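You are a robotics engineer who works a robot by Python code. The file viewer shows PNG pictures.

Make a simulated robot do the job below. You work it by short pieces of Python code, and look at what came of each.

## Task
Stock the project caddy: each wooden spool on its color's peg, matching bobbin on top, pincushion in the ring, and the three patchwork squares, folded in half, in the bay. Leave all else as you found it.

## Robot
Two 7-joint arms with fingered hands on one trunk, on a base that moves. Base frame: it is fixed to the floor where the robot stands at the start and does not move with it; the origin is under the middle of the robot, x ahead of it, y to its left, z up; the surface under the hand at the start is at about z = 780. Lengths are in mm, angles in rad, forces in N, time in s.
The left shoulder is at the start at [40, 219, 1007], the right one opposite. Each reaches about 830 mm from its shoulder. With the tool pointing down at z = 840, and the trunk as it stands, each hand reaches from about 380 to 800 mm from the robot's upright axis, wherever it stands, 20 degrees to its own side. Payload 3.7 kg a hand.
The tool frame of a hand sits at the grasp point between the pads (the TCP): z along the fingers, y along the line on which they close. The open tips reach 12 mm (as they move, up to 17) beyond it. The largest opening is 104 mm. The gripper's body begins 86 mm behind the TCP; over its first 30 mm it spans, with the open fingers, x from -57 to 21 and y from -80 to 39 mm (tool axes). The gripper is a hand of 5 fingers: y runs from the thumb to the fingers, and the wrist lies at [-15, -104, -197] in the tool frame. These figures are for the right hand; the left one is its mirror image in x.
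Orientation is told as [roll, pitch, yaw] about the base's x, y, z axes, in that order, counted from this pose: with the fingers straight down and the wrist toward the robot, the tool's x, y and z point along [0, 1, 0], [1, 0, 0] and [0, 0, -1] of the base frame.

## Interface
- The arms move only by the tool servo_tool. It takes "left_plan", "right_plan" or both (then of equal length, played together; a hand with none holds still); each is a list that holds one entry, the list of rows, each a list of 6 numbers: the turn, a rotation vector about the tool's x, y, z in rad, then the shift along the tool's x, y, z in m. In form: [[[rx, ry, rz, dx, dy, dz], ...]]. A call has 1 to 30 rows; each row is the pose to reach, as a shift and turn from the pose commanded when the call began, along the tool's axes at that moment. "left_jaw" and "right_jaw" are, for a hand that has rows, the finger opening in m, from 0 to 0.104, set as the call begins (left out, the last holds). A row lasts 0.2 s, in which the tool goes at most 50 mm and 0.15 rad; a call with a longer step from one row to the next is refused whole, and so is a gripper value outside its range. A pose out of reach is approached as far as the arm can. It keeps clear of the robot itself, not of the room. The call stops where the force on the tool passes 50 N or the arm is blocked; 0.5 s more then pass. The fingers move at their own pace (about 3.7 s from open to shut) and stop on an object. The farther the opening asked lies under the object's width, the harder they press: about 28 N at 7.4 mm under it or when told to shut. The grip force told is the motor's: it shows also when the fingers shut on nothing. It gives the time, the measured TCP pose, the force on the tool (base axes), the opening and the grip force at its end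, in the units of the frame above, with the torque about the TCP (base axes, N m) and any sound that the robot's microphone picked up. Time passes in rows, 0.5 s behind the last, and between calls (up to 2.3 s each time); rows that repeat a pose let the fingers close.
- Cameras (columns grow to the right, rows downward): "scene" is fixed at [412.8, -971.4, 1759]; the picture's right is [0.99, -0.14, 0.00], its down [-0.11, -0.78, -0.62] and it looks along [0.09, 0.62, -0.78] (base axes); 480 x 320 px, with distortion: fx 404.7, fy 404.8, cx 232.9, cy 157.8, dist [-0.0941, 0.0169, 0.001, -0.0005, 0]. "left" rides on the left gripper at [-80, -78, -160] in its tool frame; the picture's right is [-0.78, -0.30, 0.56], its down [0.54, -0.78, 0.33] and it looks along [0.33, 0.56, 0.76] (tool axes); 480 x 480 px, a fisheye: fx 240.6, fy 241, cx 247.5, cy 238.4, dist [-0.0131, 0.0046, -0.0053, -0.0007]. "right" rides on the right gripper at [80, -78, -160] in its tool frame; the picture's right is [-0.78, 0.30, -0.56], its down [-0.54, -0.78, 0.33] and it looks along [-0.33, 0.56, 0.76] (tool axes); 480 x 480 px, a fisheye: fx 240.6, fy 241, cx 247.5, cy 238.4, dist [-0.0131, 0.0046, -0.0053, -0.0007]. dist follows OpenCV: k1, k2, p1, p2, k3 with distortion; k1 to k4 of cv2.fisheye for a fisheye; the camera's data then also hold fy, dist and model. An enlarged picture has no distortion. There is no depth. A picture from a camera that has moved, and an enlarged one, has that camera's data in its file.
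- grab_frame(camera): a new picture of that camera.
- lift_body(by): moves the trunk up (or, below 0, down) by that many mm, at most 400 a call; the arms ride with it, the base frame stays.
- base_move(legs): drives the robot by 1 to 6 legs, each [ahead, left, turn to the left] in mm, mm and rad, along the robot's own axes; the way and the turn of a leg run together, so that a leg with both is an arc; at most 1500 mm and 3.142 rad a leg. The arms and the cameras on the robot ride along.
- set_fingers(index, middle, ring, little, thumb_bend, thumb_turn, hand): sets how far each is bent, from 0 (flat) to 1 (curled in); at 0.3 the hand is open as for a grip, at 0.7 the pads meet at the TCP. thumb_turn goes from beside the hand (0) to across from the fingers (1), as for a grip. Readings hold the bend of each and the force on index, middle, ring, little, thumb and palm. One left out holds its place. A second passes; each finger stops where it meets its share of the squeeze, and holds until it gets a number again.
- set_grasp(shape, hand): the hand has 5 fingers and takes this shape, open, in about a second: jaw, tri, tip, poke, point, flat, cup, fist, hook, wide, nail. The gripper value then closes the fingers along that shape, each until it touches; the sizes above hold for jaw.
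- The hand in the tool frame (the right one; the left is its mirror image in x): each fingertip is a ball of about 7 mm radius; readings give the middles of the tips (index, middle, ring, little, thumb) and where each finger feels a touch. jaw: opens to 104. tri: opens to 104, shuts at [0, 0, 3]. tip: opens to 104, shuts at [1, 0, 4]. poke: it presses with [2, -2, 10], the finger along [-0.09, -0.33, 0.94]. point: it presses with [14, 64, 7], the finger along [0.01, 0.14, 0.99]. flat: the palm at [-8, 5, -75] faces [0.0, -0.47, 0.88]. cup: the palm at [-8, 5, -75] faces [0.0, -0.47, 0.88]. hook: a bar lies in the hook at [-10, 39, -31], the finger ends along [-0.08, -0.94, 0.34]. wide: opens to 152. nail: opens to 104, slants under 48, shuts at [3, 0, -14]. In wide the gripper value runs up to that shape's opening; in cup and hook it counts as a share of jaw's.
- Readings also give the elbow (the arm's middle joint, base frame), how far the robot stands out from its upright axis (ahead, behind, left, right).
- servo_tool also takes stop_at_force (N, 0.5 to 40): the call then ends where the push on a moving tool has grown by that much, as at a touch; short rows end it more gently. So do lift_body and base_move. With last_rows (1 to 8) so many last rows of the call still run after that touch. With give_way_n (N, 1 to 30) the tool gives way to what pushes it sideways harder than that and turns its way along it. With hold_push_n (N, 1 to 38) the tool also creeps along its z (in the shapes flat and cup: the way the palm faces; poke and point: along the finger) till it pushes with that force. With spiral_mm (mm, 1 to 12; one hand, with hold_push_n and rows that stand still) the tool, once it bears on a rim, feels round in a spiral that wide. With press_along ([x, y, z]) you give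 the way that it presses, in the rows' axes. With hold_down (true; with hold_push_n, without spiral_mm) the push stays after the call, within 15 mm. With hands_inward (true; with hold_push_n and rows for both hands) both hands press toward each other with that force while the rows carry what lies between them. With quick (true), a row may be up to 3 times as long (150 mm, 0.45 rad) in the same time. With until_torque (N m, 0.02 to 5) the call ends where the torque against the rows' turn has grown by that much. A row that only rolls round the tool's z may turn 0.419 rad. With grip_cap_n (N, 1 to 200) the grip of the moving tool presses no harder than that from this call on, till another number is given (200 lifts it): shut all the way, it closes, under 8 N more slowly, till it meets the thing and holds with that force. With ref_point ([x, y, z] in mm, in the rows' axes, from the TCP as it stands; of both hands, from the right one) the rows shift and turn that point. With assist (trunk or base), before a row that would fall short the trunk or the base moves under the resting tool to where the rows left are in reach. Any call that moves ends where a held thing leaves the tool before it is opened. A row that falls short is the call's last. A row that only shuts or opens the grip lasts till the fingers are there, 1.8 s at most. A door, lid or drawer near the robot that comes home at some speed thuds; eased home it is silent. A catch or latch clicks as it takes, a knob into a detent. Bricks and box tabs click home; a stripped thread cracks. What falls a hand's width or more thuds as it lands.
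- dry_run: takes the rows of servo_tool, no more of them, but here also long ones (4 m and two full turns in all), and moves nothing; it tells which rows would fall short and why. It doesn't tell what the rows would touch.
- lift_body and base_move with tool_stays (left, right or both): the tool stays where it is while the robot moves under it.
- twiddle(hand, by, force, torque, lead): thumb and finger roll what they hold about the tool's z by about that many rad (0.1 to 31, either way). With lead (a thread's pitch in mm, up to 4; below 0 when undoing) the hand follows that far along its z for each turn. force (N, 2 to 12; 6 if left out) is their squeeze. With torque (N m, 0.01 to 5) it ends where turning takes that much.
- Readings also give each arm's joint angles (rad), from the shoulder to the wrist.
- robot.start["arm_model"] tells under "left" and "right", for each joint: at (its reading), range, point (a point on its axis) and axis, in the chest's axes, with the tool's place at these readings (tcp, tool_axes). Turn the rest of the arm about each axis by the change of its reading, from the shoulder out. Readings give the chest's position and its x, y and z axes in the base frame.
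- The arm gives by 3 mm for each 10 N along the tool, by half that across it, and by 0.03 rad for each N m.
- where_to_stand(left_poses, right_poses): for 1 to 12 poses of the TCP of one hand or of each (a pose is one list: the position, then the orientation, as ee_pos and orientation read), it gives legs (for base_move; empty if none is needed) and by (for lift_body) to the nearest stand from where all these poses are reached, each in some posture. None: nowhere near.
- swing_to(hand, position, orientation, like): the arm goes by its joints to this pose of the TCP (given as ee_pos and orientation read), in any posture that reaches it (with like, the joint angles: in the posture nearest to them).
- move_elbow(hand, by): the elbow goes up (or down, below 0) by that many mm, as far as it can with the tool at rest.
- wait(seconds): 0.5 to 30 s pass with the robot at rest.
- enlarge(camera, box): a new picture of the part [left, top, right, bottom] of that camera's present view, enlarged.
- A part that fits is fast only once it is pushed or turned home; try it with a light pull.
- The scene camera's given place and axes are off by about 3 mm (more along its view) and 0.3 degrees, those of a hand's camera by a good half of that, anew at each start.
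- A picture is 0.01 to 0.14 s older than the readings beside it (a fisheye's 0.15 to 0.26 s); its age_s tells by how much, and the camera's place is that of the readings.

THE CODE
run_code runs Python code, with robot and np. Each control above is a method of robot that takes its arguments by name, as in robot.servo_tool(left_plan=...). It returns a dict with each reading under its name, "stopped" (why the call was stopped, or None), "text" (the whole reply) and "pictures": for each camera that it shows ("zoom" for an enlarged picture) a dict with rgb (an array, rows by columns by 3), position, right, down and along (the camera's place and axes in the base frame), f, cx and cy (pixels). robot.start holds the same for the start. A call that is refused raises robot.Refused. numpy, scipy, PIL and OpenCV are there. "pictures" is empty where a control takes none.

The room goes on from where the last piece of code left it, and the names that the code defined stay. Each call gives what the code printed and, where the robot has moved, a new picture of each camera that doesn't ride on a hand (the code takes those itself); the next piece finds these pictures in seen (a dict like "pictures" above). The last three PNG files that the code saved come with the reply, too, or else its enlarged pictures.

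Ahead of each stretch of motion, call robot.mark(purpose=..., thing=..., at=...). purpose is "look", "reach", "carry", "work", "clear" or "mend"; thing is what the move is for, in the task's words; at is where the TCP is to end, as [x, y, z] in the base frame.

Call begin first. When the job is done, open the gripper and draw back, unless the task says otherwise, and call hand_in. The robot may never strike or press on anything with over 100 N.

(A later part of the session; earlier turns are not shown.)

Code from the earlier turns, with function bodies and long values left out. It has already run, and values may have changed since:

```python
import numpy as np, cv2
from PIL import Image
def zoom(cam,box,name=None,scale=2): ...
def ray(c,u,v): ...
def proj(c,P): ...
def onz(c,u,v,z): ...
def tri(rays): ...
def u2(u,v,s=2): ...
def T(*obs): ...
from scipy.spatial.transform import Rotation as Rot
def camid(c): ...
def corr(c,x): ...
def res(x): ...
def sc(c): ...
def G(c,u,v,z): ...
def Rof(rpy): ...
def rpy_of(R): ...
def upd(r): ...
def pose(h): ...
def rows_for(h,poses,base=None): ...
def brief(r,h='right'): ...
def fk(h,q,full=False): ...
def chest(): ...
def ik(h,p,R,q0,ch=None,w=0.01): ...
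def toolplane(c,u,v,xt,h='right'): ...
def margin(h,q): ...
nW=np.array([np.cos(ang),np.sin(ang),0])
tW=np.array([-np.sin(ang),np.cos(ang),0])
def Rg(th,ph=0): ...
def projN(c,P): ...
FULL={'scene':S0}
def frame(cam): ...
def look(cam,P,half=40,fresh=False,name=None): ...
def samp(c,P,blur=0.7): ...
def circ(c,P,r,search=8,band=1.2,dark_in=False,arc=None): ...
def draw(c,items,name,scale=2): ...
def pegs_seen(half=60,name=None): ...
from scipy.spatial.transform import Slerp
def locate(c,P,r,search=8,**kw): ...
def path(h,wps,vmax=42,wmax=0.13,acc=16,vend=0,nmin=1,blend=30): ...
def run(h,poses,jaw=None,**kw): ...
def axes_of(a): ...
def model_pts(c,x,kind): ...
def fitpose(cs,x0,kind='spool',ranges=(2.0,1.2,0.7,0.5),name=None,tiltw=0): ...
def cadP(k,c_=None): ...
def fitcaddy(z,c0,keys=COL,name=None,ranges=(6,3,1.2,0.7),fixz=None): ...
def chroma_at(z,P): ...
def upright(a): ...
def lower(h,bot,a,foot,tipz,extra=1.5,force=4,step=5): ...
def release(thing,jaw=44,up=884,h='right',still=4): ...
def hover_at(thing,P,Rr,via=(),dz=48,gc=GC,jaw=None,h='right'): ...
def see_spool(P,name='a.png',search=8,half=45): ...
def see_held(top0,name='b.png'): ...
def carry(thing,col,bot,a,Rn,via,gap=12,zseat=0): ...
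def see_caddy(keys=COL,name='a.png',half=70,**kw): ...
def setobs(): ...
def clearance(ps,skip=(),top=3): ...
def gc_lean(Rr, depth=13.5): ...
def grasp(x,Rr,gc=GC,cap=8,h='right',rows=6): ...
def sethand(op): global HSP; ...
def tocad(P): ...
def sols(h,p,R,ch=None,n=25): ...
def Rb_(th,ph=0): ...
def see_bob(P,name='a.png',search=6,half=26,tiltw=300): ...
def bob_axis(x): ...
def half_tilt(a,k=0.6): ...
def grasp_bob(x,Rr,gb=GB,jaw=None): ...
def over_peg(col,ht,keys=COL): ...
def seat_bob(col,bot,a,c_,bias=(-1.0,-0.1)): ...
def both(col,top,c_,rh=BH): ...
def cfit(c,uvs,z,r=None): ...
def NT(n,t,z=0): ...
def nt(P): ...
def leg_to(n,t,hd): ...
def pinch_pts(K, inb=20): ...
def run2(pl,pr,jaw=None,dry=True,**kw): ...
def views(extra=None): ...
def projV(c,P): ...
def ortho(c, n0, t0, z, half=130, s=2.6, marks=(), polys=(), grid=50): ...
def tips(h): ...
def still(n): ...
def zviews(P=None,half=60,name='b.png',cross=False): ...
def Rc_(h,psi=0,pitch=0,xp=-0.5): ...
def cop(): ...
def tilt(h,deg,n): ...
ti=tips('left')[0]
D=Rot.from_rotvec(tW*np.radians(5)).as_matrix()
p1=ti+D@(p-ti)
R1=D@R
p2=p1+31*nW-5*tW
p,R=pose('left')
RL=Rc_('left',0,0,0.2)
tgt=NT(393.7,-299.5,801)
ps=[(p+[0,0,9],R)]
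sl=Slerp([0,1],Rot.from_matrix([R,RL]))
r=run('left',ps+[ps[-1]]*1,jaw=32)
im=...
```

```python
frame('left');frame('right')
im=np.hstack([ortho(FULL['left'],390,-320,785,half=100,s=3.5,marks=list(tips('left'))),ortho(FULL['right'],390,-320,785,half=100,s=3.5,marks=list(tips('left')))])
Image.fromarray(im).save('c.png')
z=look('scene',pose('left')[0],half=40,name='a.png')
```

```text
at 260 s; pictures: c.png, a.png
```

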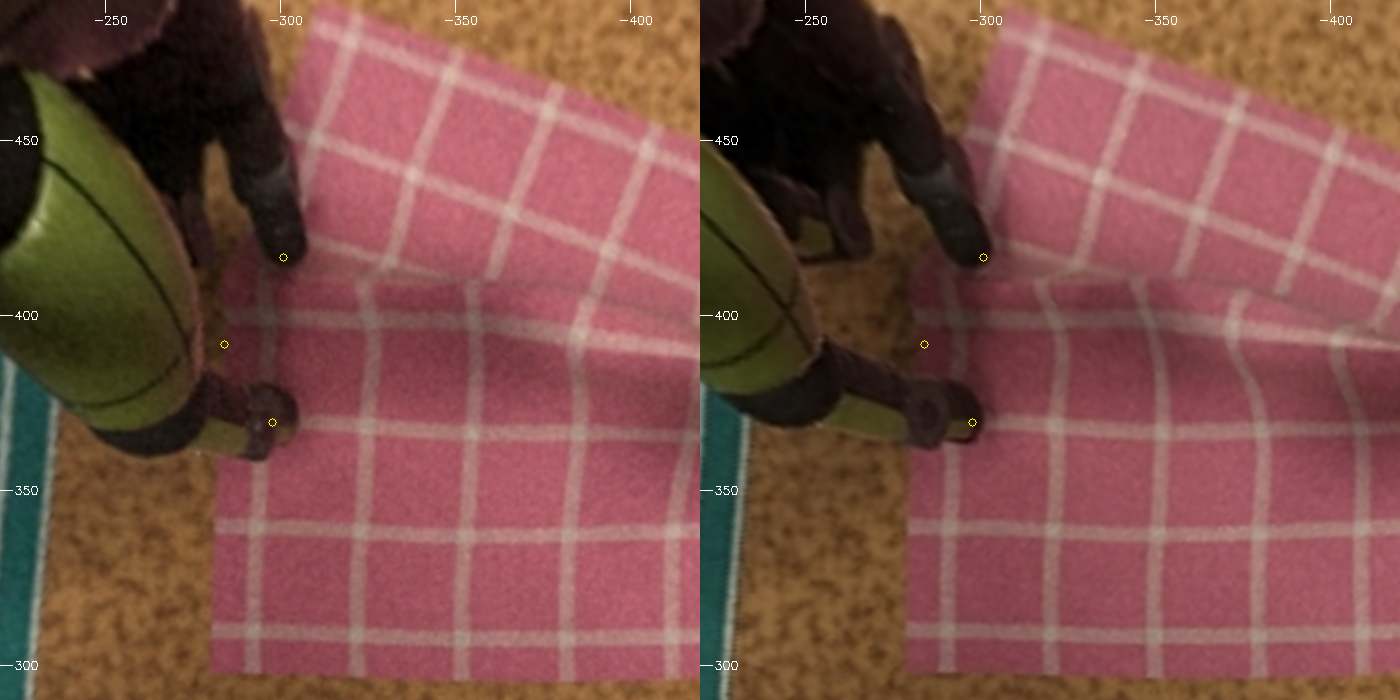

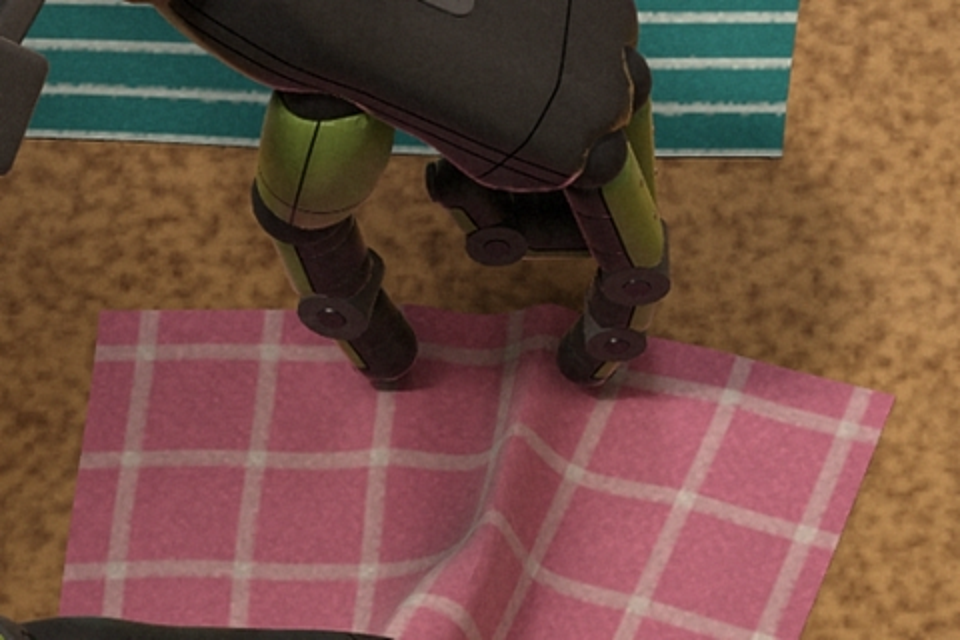

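```python
RL=Rc_('left',0,-0.6,0.2)
q=NT(392,-299.5,795.0)
robot.mark(purpose='reach',thing='pink patchwork square',at=list(map(float,q)))
r=run('left',[(q,RL)]*5,hold_push_n=9)
print(r['left_fingertips'],r['left_ft_torque']); print([(nt(p).round(1),p[2].round(1)) for p in tips('left')])
zviews(pose('left')[0]+[0,-5,-8],half=50)
```

```text
t 261.4 stopped None
left {'ee_pos': [359.3, -340.1, 795.1], 'orientation': [-0.14, -0.012, -0.166], 'contact_force': [0.0, 1.9, 8.6], 'gripper_width': 33.6, 'finger_force': 0.0, 'finger forces': [0.0, 0.0, 0.0, 0.1, 0.1, 0.0]}
[[-0.2, 23.4, 4.2], [8.4, -3.0, -47.0], [24.7, -7.0, -54.4], [35.8, -8.4, -62.5], [1.0, -23.8, 2.2]] [0.02, 0.04, 0.01]
[(array([ 416.8, -302.2]), np.float64(791.3)), (array([ 390.8, -284.9]), np.float64(840.4)), (array([ 369.7, -297.9]), np.float64(792.5))]
at 261 s; pictures: scene, b.png
```

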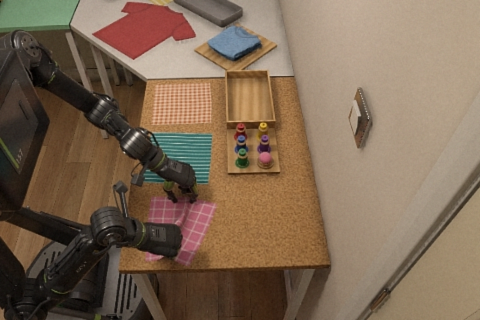

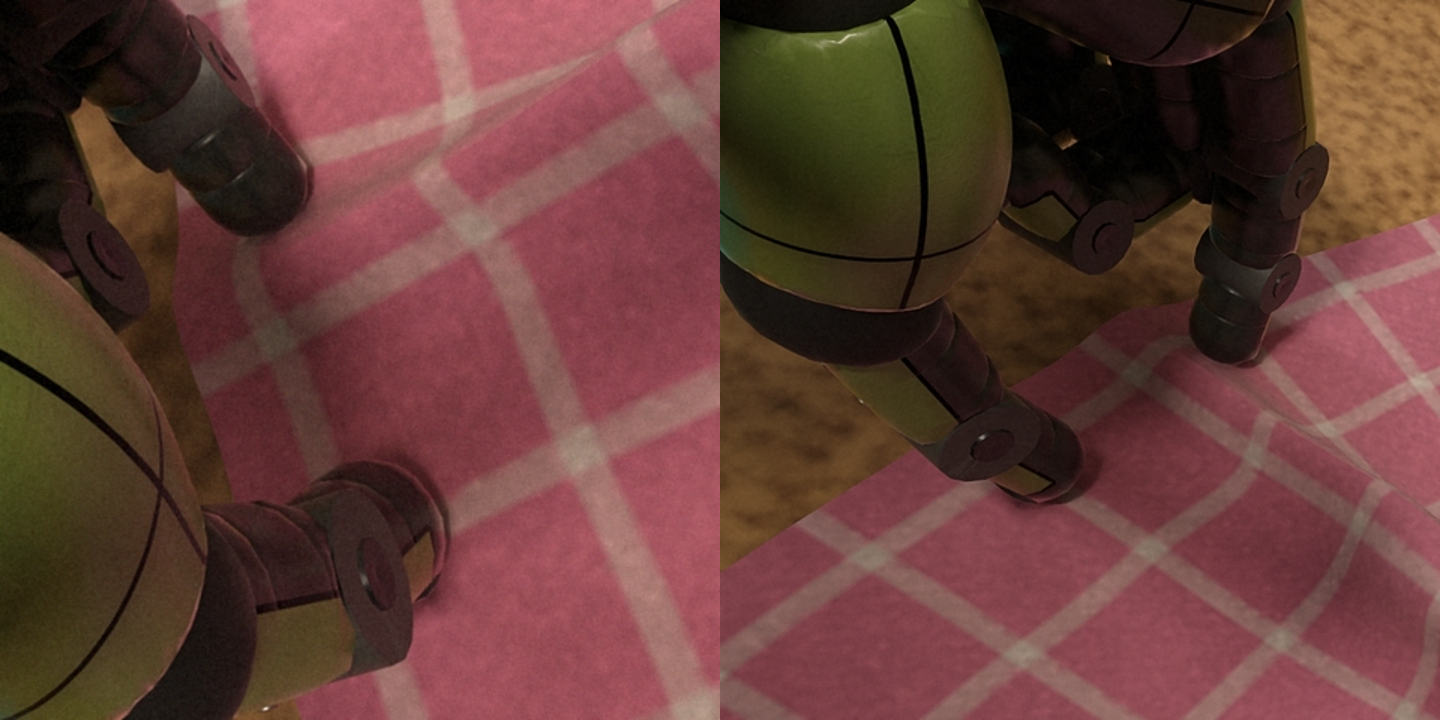

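```python
robot.mark(purpose='work',thing='pink patchwork square',at=list(map(float,pose('left')[0])))
r=run('left',[pose('left')]*7,jaw=0,hold_push_n=8,grip_cap_n=20)
print(r['left_fingertips'],r['left_ft_torque']); print([(nt(p).round(1),p[2].round(1)) for p in tips('left')])
views()
zviews(pose('left')[0]+[0,-5,-8],half=50)
z=look('scene',pose('left')[0],half=40,name='c.png')
```

```text
t 264.5 stopped None
left {'ee_pos': [356.5, -342.0, 794.7], 'orientation': [-0.141, -0.009, -0.167], 'contact_force': [-3.1, -1.5, 8.7], 'gripper_width': 0.0, 'finger_force': 19.7, 'finger forces': [0.1, 0.0, 0.0, 0.0, 0.1, 0.0]}
[[-3.2, -7.3, 0.4], [7.5, -1.1, -58.6], [25.2, -4.8, -65.7], [37.2, -5.0, -69.3], [2.9, -11.7, 2.3]] [0.05, 0.14, 0.07]
[(array([ 383.3, -305. ]), np.float64(794.7)), (array([ 390.2, -286.5]), np.float64(851.7)), (array([ 379.3, -298.9]), np.float64(791.9))]
at 268 s; pictures: scene, a.png, b.png, c.png
```

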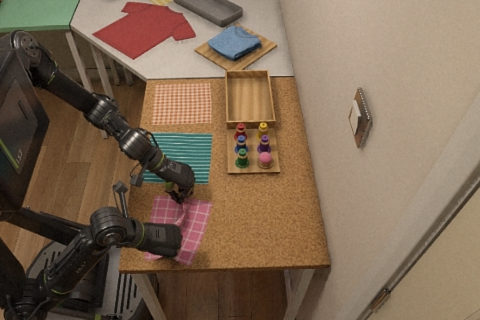

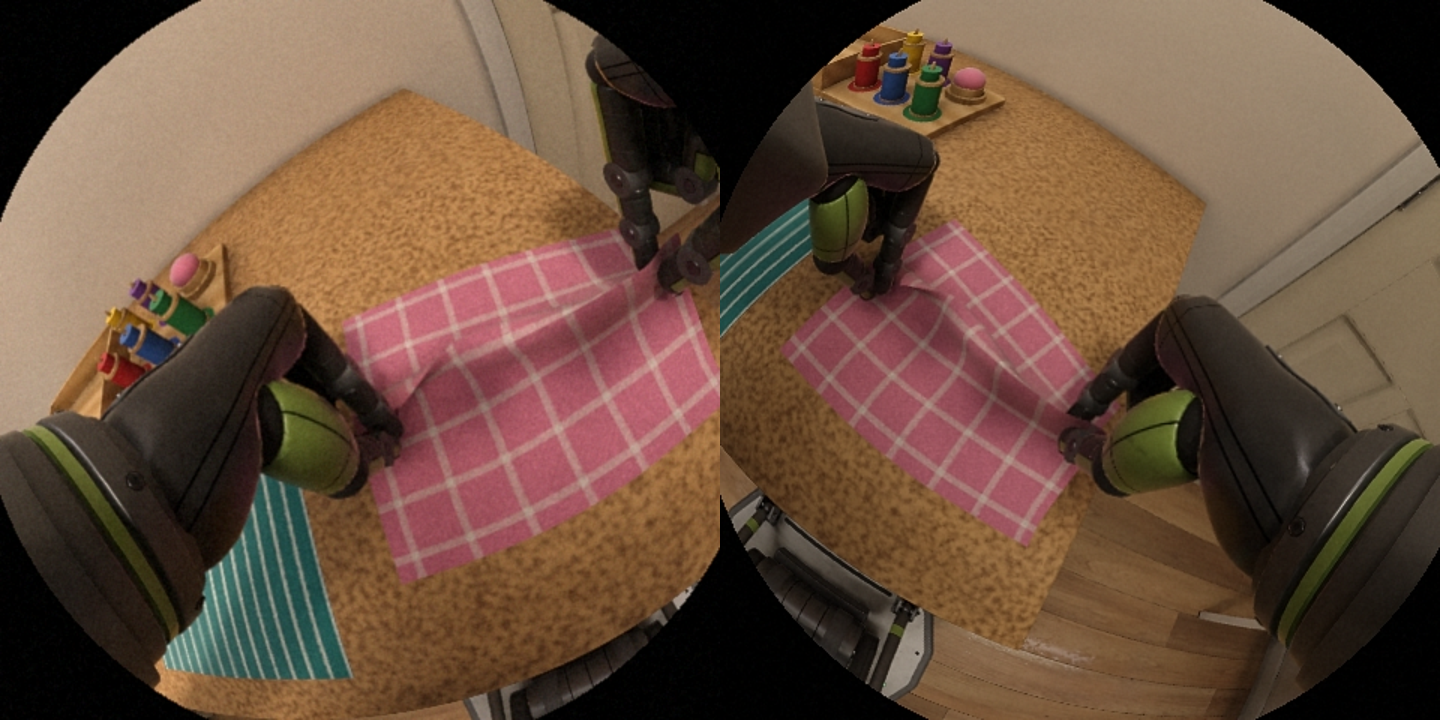

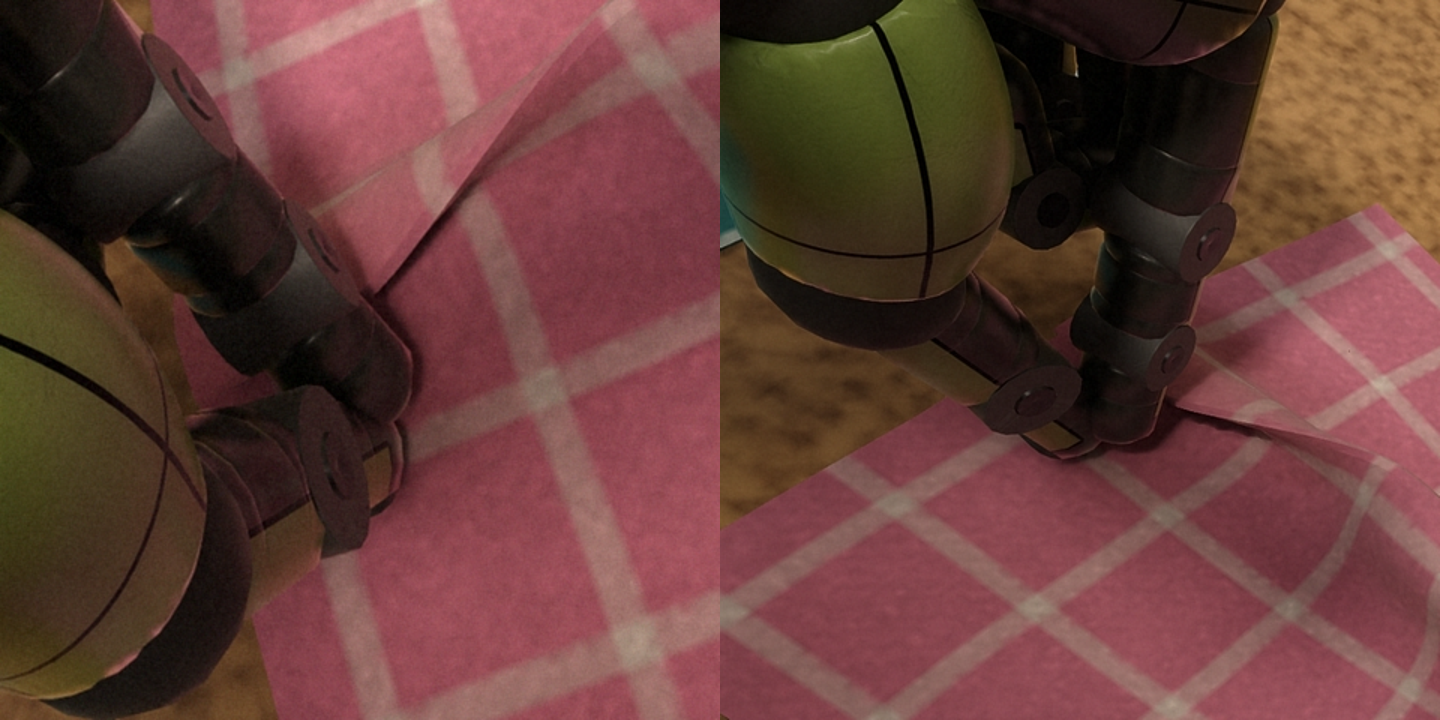

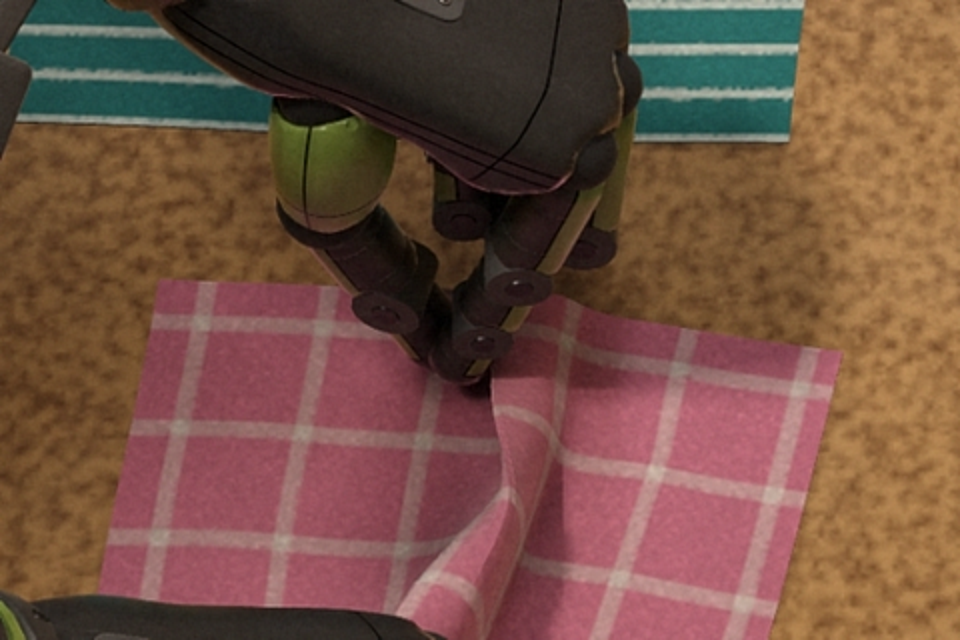

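```python
def orth2(n0,t0,z=785,half=100,name='c.png',h='left',marks=None):
    frame('left');frame('right')
    mk=list(tips(h)[[0,2]]) if marks is None else marks
    im=np.hstack([ortho(FULL[c],n0,t0,z,half=half,s=350/half,marks=mk) for c in('left','right')])
    Image.fromarray(im).save(name)
orth2(385,-330,half=100)
zl=look('left',NT(395,-330,790),half=45,name='a.png'); zr=look('right',NT(395,-330,790),half=35,name='b.png')
print(zl['rgb'].shape)
```

```text
(480, 480, 3)
at 268 s; pictures: c.png, a.png, b.png
```

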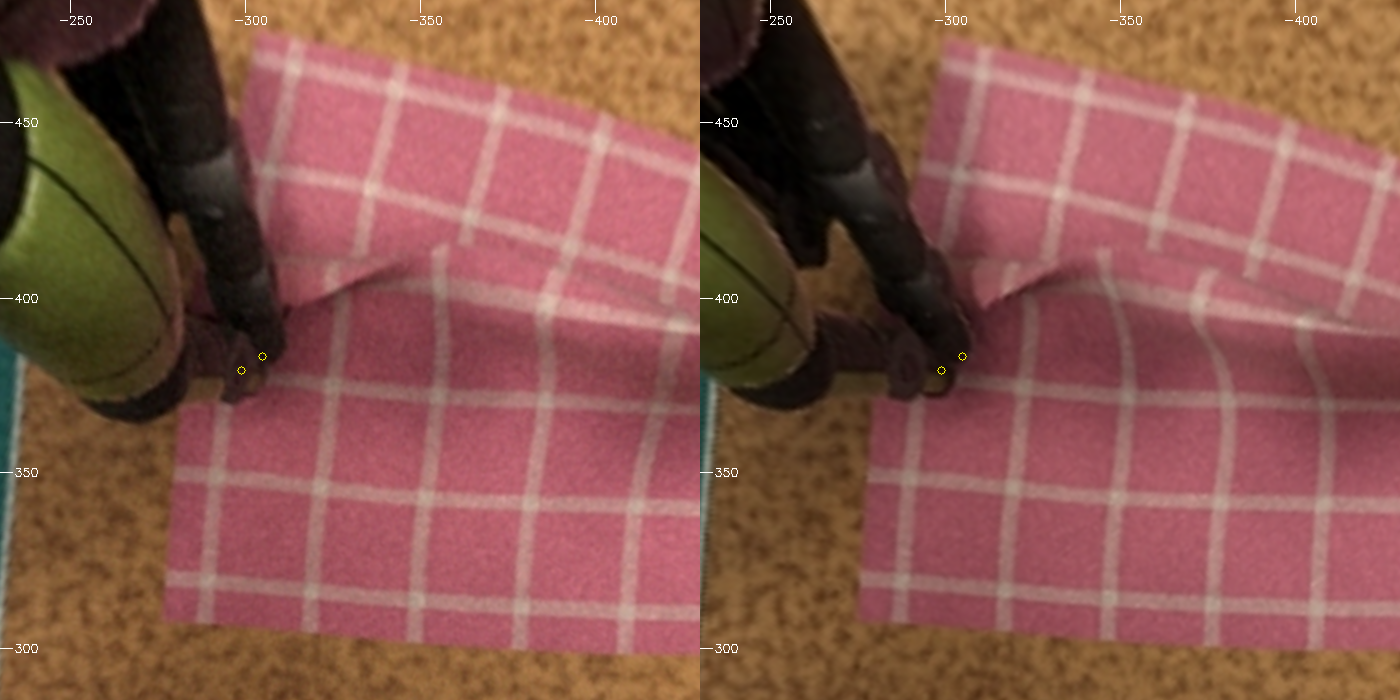

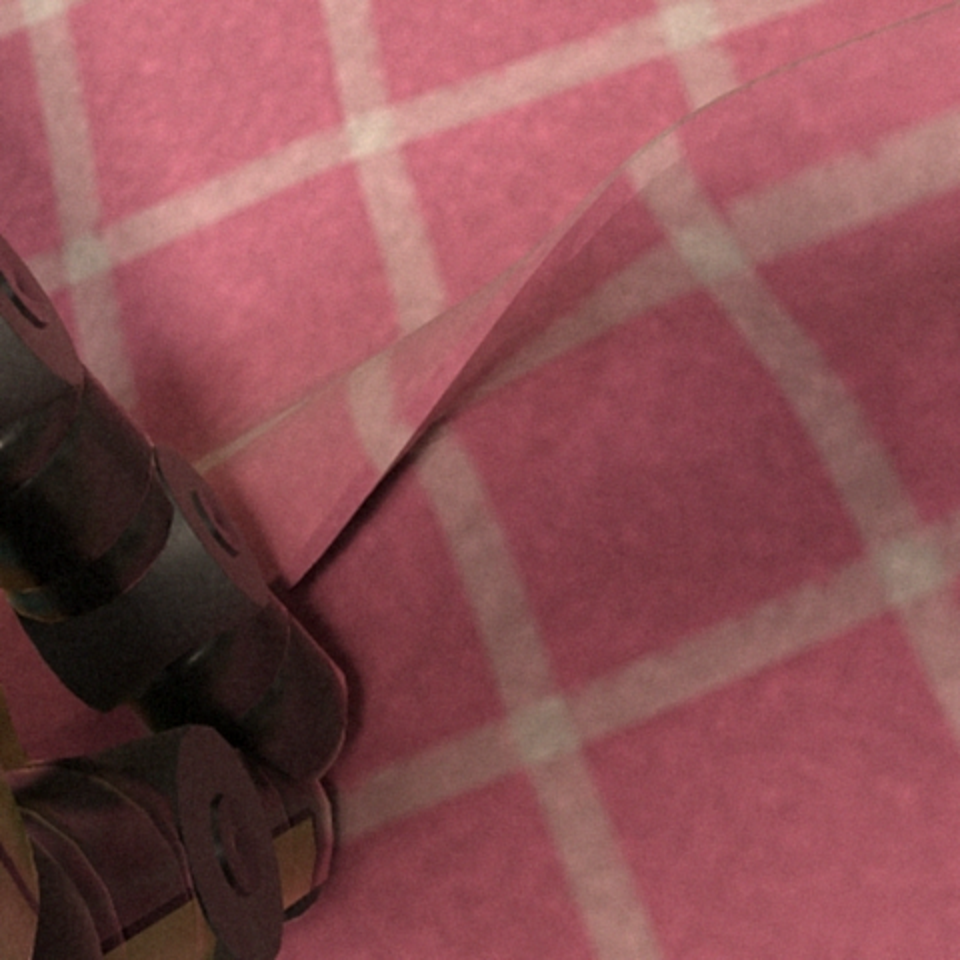

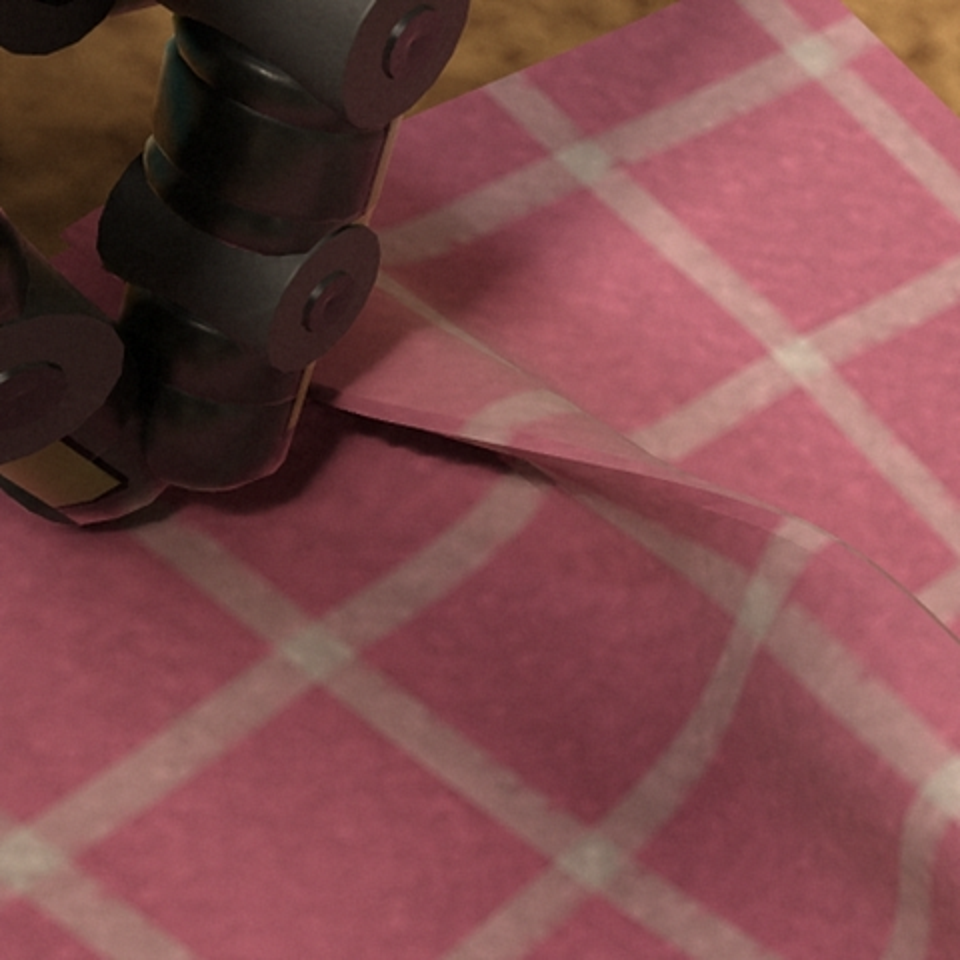

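```python
p,R=pose('left'); RL=Rc_('left',0,-0.6,0.2); RT=Rc_('left',0,-13,0.2)
thT=np.array([0.6,-24.8,2.8])
q=NT(381.5,-297.5,793.5+3.5)-RT@thT      # thumb just over the cloth (3.5: the arm is commanded that much deeper now)
robot.mark(purpose='mend',thing='pink patchwork square',at=list(map(float,q-33*nW)))
sl=Slerp([0,1],Rot.from_matrix([R,RT])); ps=[]
for k in range(1,8):
    s=k/7; e=s*s*(3-2*s); x=p*(1-e)+q*e; x[2]=np.interp(s,[0,1/7,2/7,4/7,1],[p[2],p[2]+11,p[2]+19,p[2]+21,q[2]])
    ps.append((x,sl(e).as_matrix()))
print(robot.dry_run(left_plan=[rows_for('left',ps+[(q-20*nW,RT),(q-35*nW,RT)])])['text'][:300])
r=run('left',ps,jaw=34)
print(r['left_fingertips']); print([(nt(p).round(1),p[2].round(1)) for p in tips('left')])
orth2(385,-330,half=100); zviews(pose('left')[0]+[0,-15,-8],half=60)
```

```text
every row is in reach
left fingertips at the last pose, as now bent (base frame): [[330.0, -338.0, 800.0], [326.0, -318.0, 856.0], [325.0, -300.0, 859.0], [326.0, -288.0, 863.0], [327.0, -331.0, 796.0]]
t 269.6 stopped None
left {'ee_pos': [372.7, -338.6, 801.1], 'orientation': [-0.127, -0.222, -0.154], 'contact_force': [-0.4, 0.2, 1.0], 'gripper_width': 35.6, 'finger_force': 0.0, 'finger forces': [0.0, 0.1, 0.0, 0.0, 0.0, 0.0]}
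[[0.0, 23.9, 3.4], [8.6, -3.7, -47.5], [24.8, -6.7, -54.7], [36.9, -7.7, -62.1], [0.6, -24.8, 2.9]]
[(array([ 430.6, -298.7]), np.float64(803.1)), (array([ 393.5, -281.9]), np.float64(845.2)), (array([ 383.1, -295.7]), np.float64(792.8))]
at 272 s; pictures: scene, c.png, b.png
```

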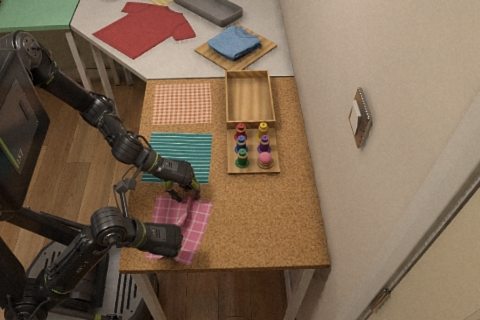

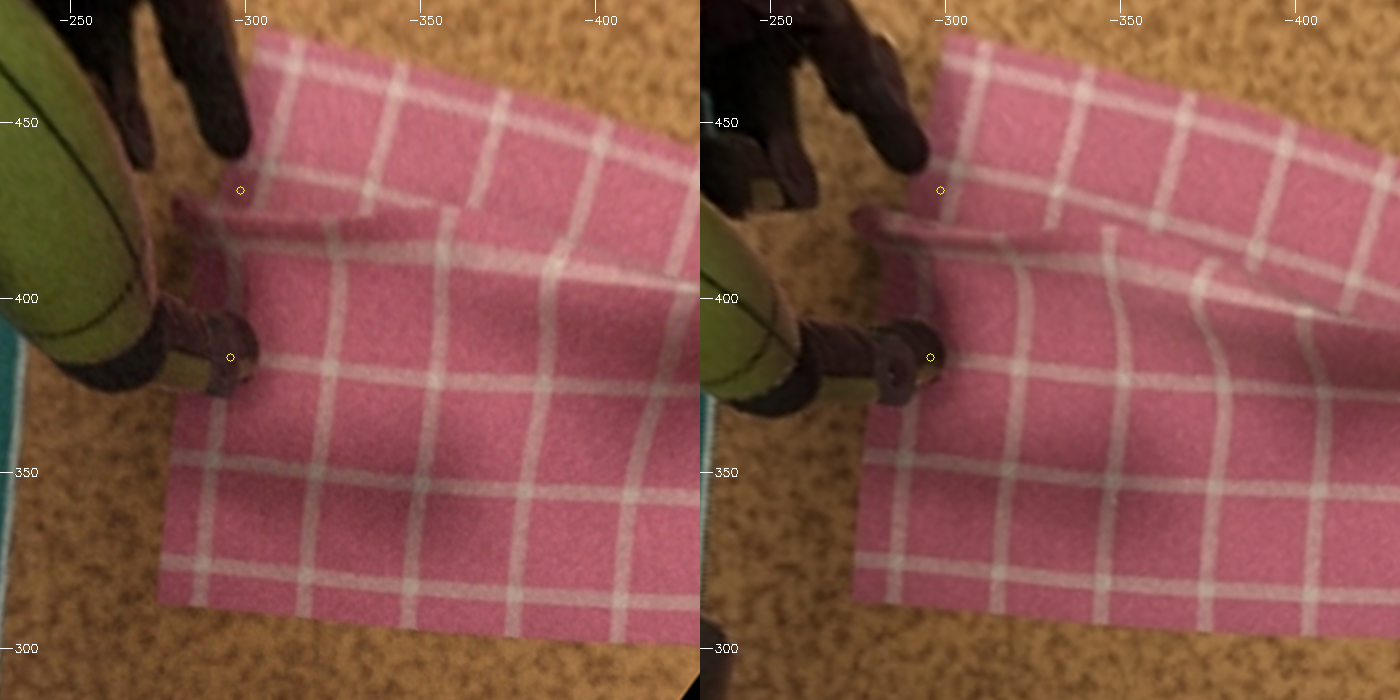

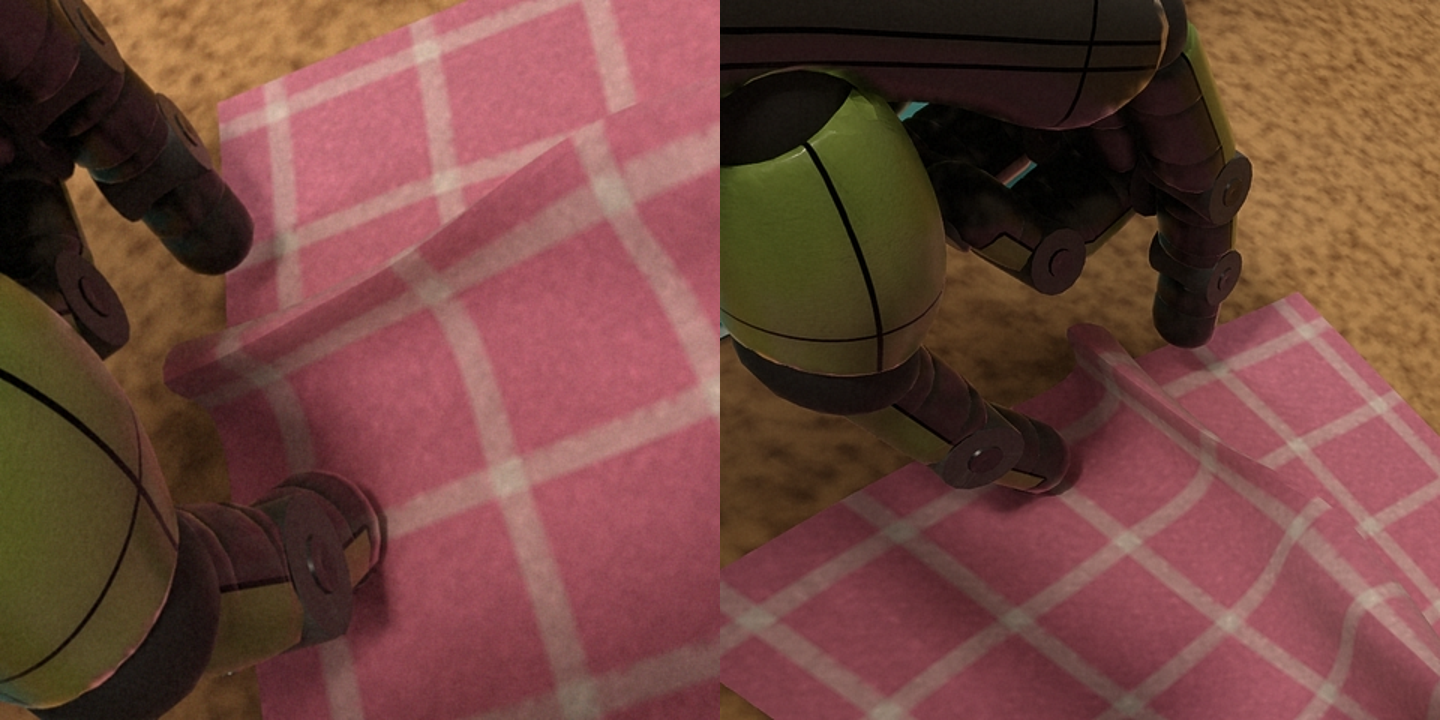

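```python
p,R=pose('left'); th=tips('left')[2]; thT=R.T@(th-p)
RT2=Rc_('left',0,-19,0.2); sl=Slerp([0,1],Rot.from_matrix([R,RT2])); ps=[]
for d,e in[(0,0.4),(3,0.8),(9,1),(17,1),(26,1),(34,1),(39,1),(41,1),(41,1)]:
    Rk=sl(e).as_matrix(); ps.append((th-d*nW+0.02*d*tW-[0,0,1]-Rk@thT,Rk))
print(robot.dry_run(left_plan=[rows_for('left',ps)])['text'][:100])
r=run('left',ps,hold_push_n=5)
print(r['left_fingertips']); print([(nt(p).round(1),p[2].round(1)) for p in tips('left')])
orth2(370,-330,half=110); zviews(pose('left')[0]+[0,-15,-8],half=60)
z=look('scene',np.array([335,-380,790.]),half=55,name='a.png')
```

```text
every row is in reach
left fingertips at the last pose, as now bent (base frame): [[355.0, -338.0, 8
t 275.9 stopped None
left {'ee_pos': [336.2, -335.3, 801.5], 'orientation': [-0.121, -0.341, -0.162], 'contact_force': [5.6, -0.8, 13.1], 'gripper_width': 33.9, 'finger_force': 0.0, 'finger forces': [0.0, 0.0, 0.1, 0.1, 0.1, 0.0]}
[[0.0, 23.9, 3.4], [8.6, -3.7, -47.5], [24.8, -6.7, -54.7], [36.9, -7.7, -62.1], [-1.3, -21.1, 1.4]]
[(array([ 393.5, -299.4]), np.float64(806.3)), (array([ 351.8, -282.4]), np.float64(843.7)), (array([ 350.4, -298.1]), np.float64(793.3))]
at 276 s; pictures: scene, c.png, b.png, a.png
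```

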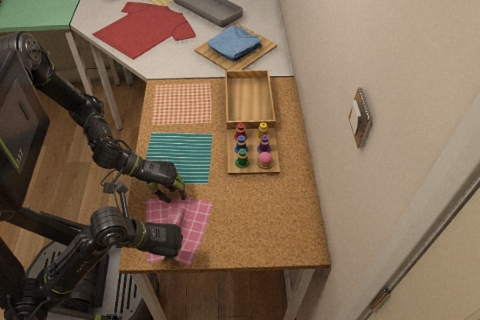

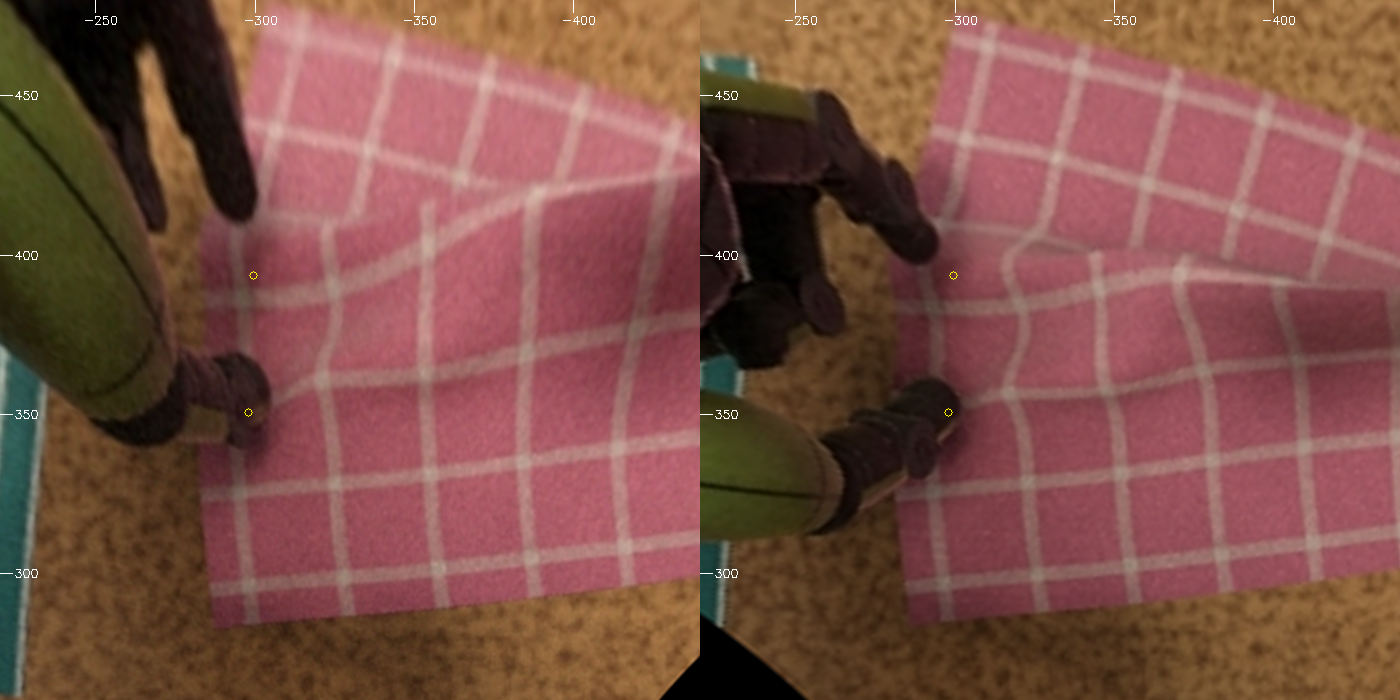

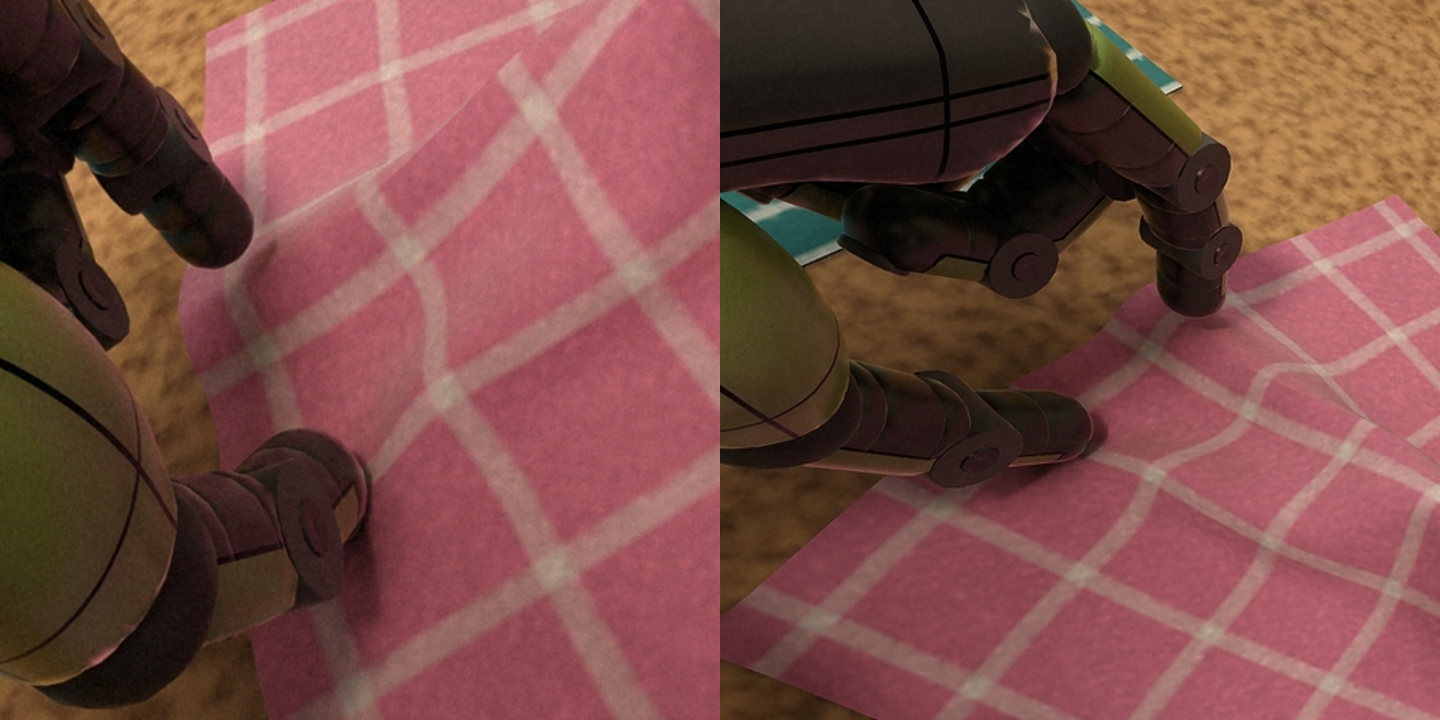

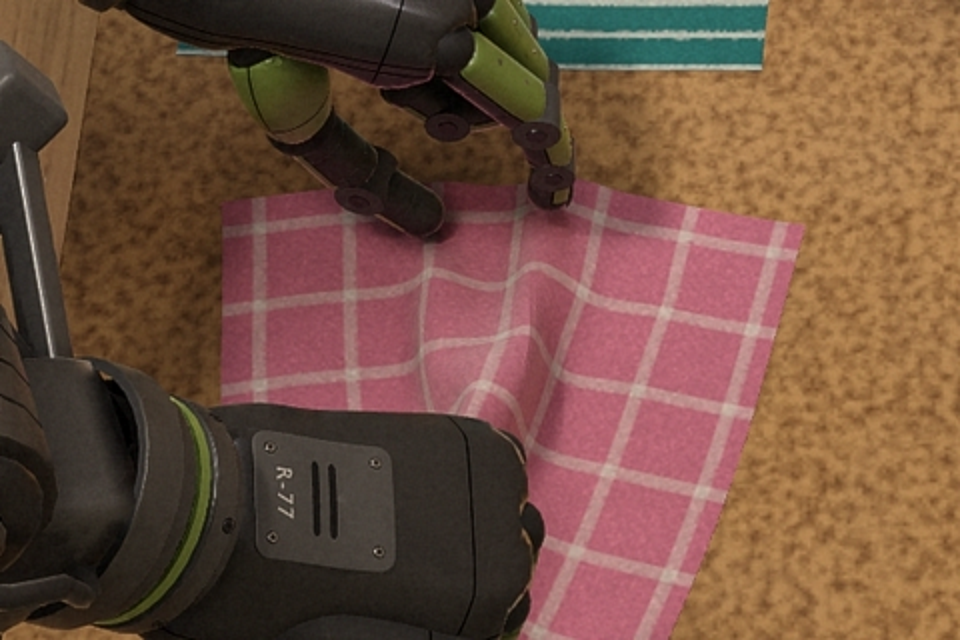

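```python
p,R=pose('left'); thT=np.array([0.6,-24.8,2.9]); th=p+R@thT
sl=Slerp([0,1],Rot.from_matrix([R,RL])); ps=[]
for d,e,dz in[(3,0.0,1),(6,0.08,2),(8,0.3,2),(8,0.6,2),(8,0.85,2),(8,1,2),(8,1,2),(8,1,2),(8,1,2)]:
    Rk=sl(e).as_matrix(); ps.append((th-d*nW+[0,0,dz]-Rk@thT,Rk))
robot.mark(purpose='reach',thing='pink patchwork square',at=list(map(float,ps[-1][0])))
r=run('left',ps,jaw=38,hold_push_n=6)
print(r['left_fingertips'],r['left_ft_torque']); print([(nt(p).round(1),p[2].round(1)) for p in tips('left')])
orth2(370,-330,half=110); zviews(pose('left')[0]+[0,-15,-8],half=60)
z=look('scene',np.array([335,-380,790.]),half=55,name='a.png')
```

```text
t 278.2 stopped None
left {'ee_pos': [326.1, -333.4, 792.8], 'orientation': [-0.136, 0.002, -0.162], 'contact_force': [-0.6, -0.8, 2.2], 'gripper_width': 18.2, 'finger_force': 4.7, 'finger forces': [0.0, 0.0, 0.1, 0.0, 0.1, 0.0]}
[[-3.2, -0.7, -0.6], [8.2, -3.3, -51.8], [25.0, -6.2, -60.4], [35.9, -7.2, -65.7], [-1.5, -14.0, -0.4]] [0.05, -0.03, 0.06]
[(array([ 358.8, -299.9]), np.float64(793.8)), (array([ 357.3, -281.6]), np.float64(843.0)), (array([ 345.6, -297.5]), np.float64(793.4))]
at 278 s; pictures: scene, c.png, b.png, a.png
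```

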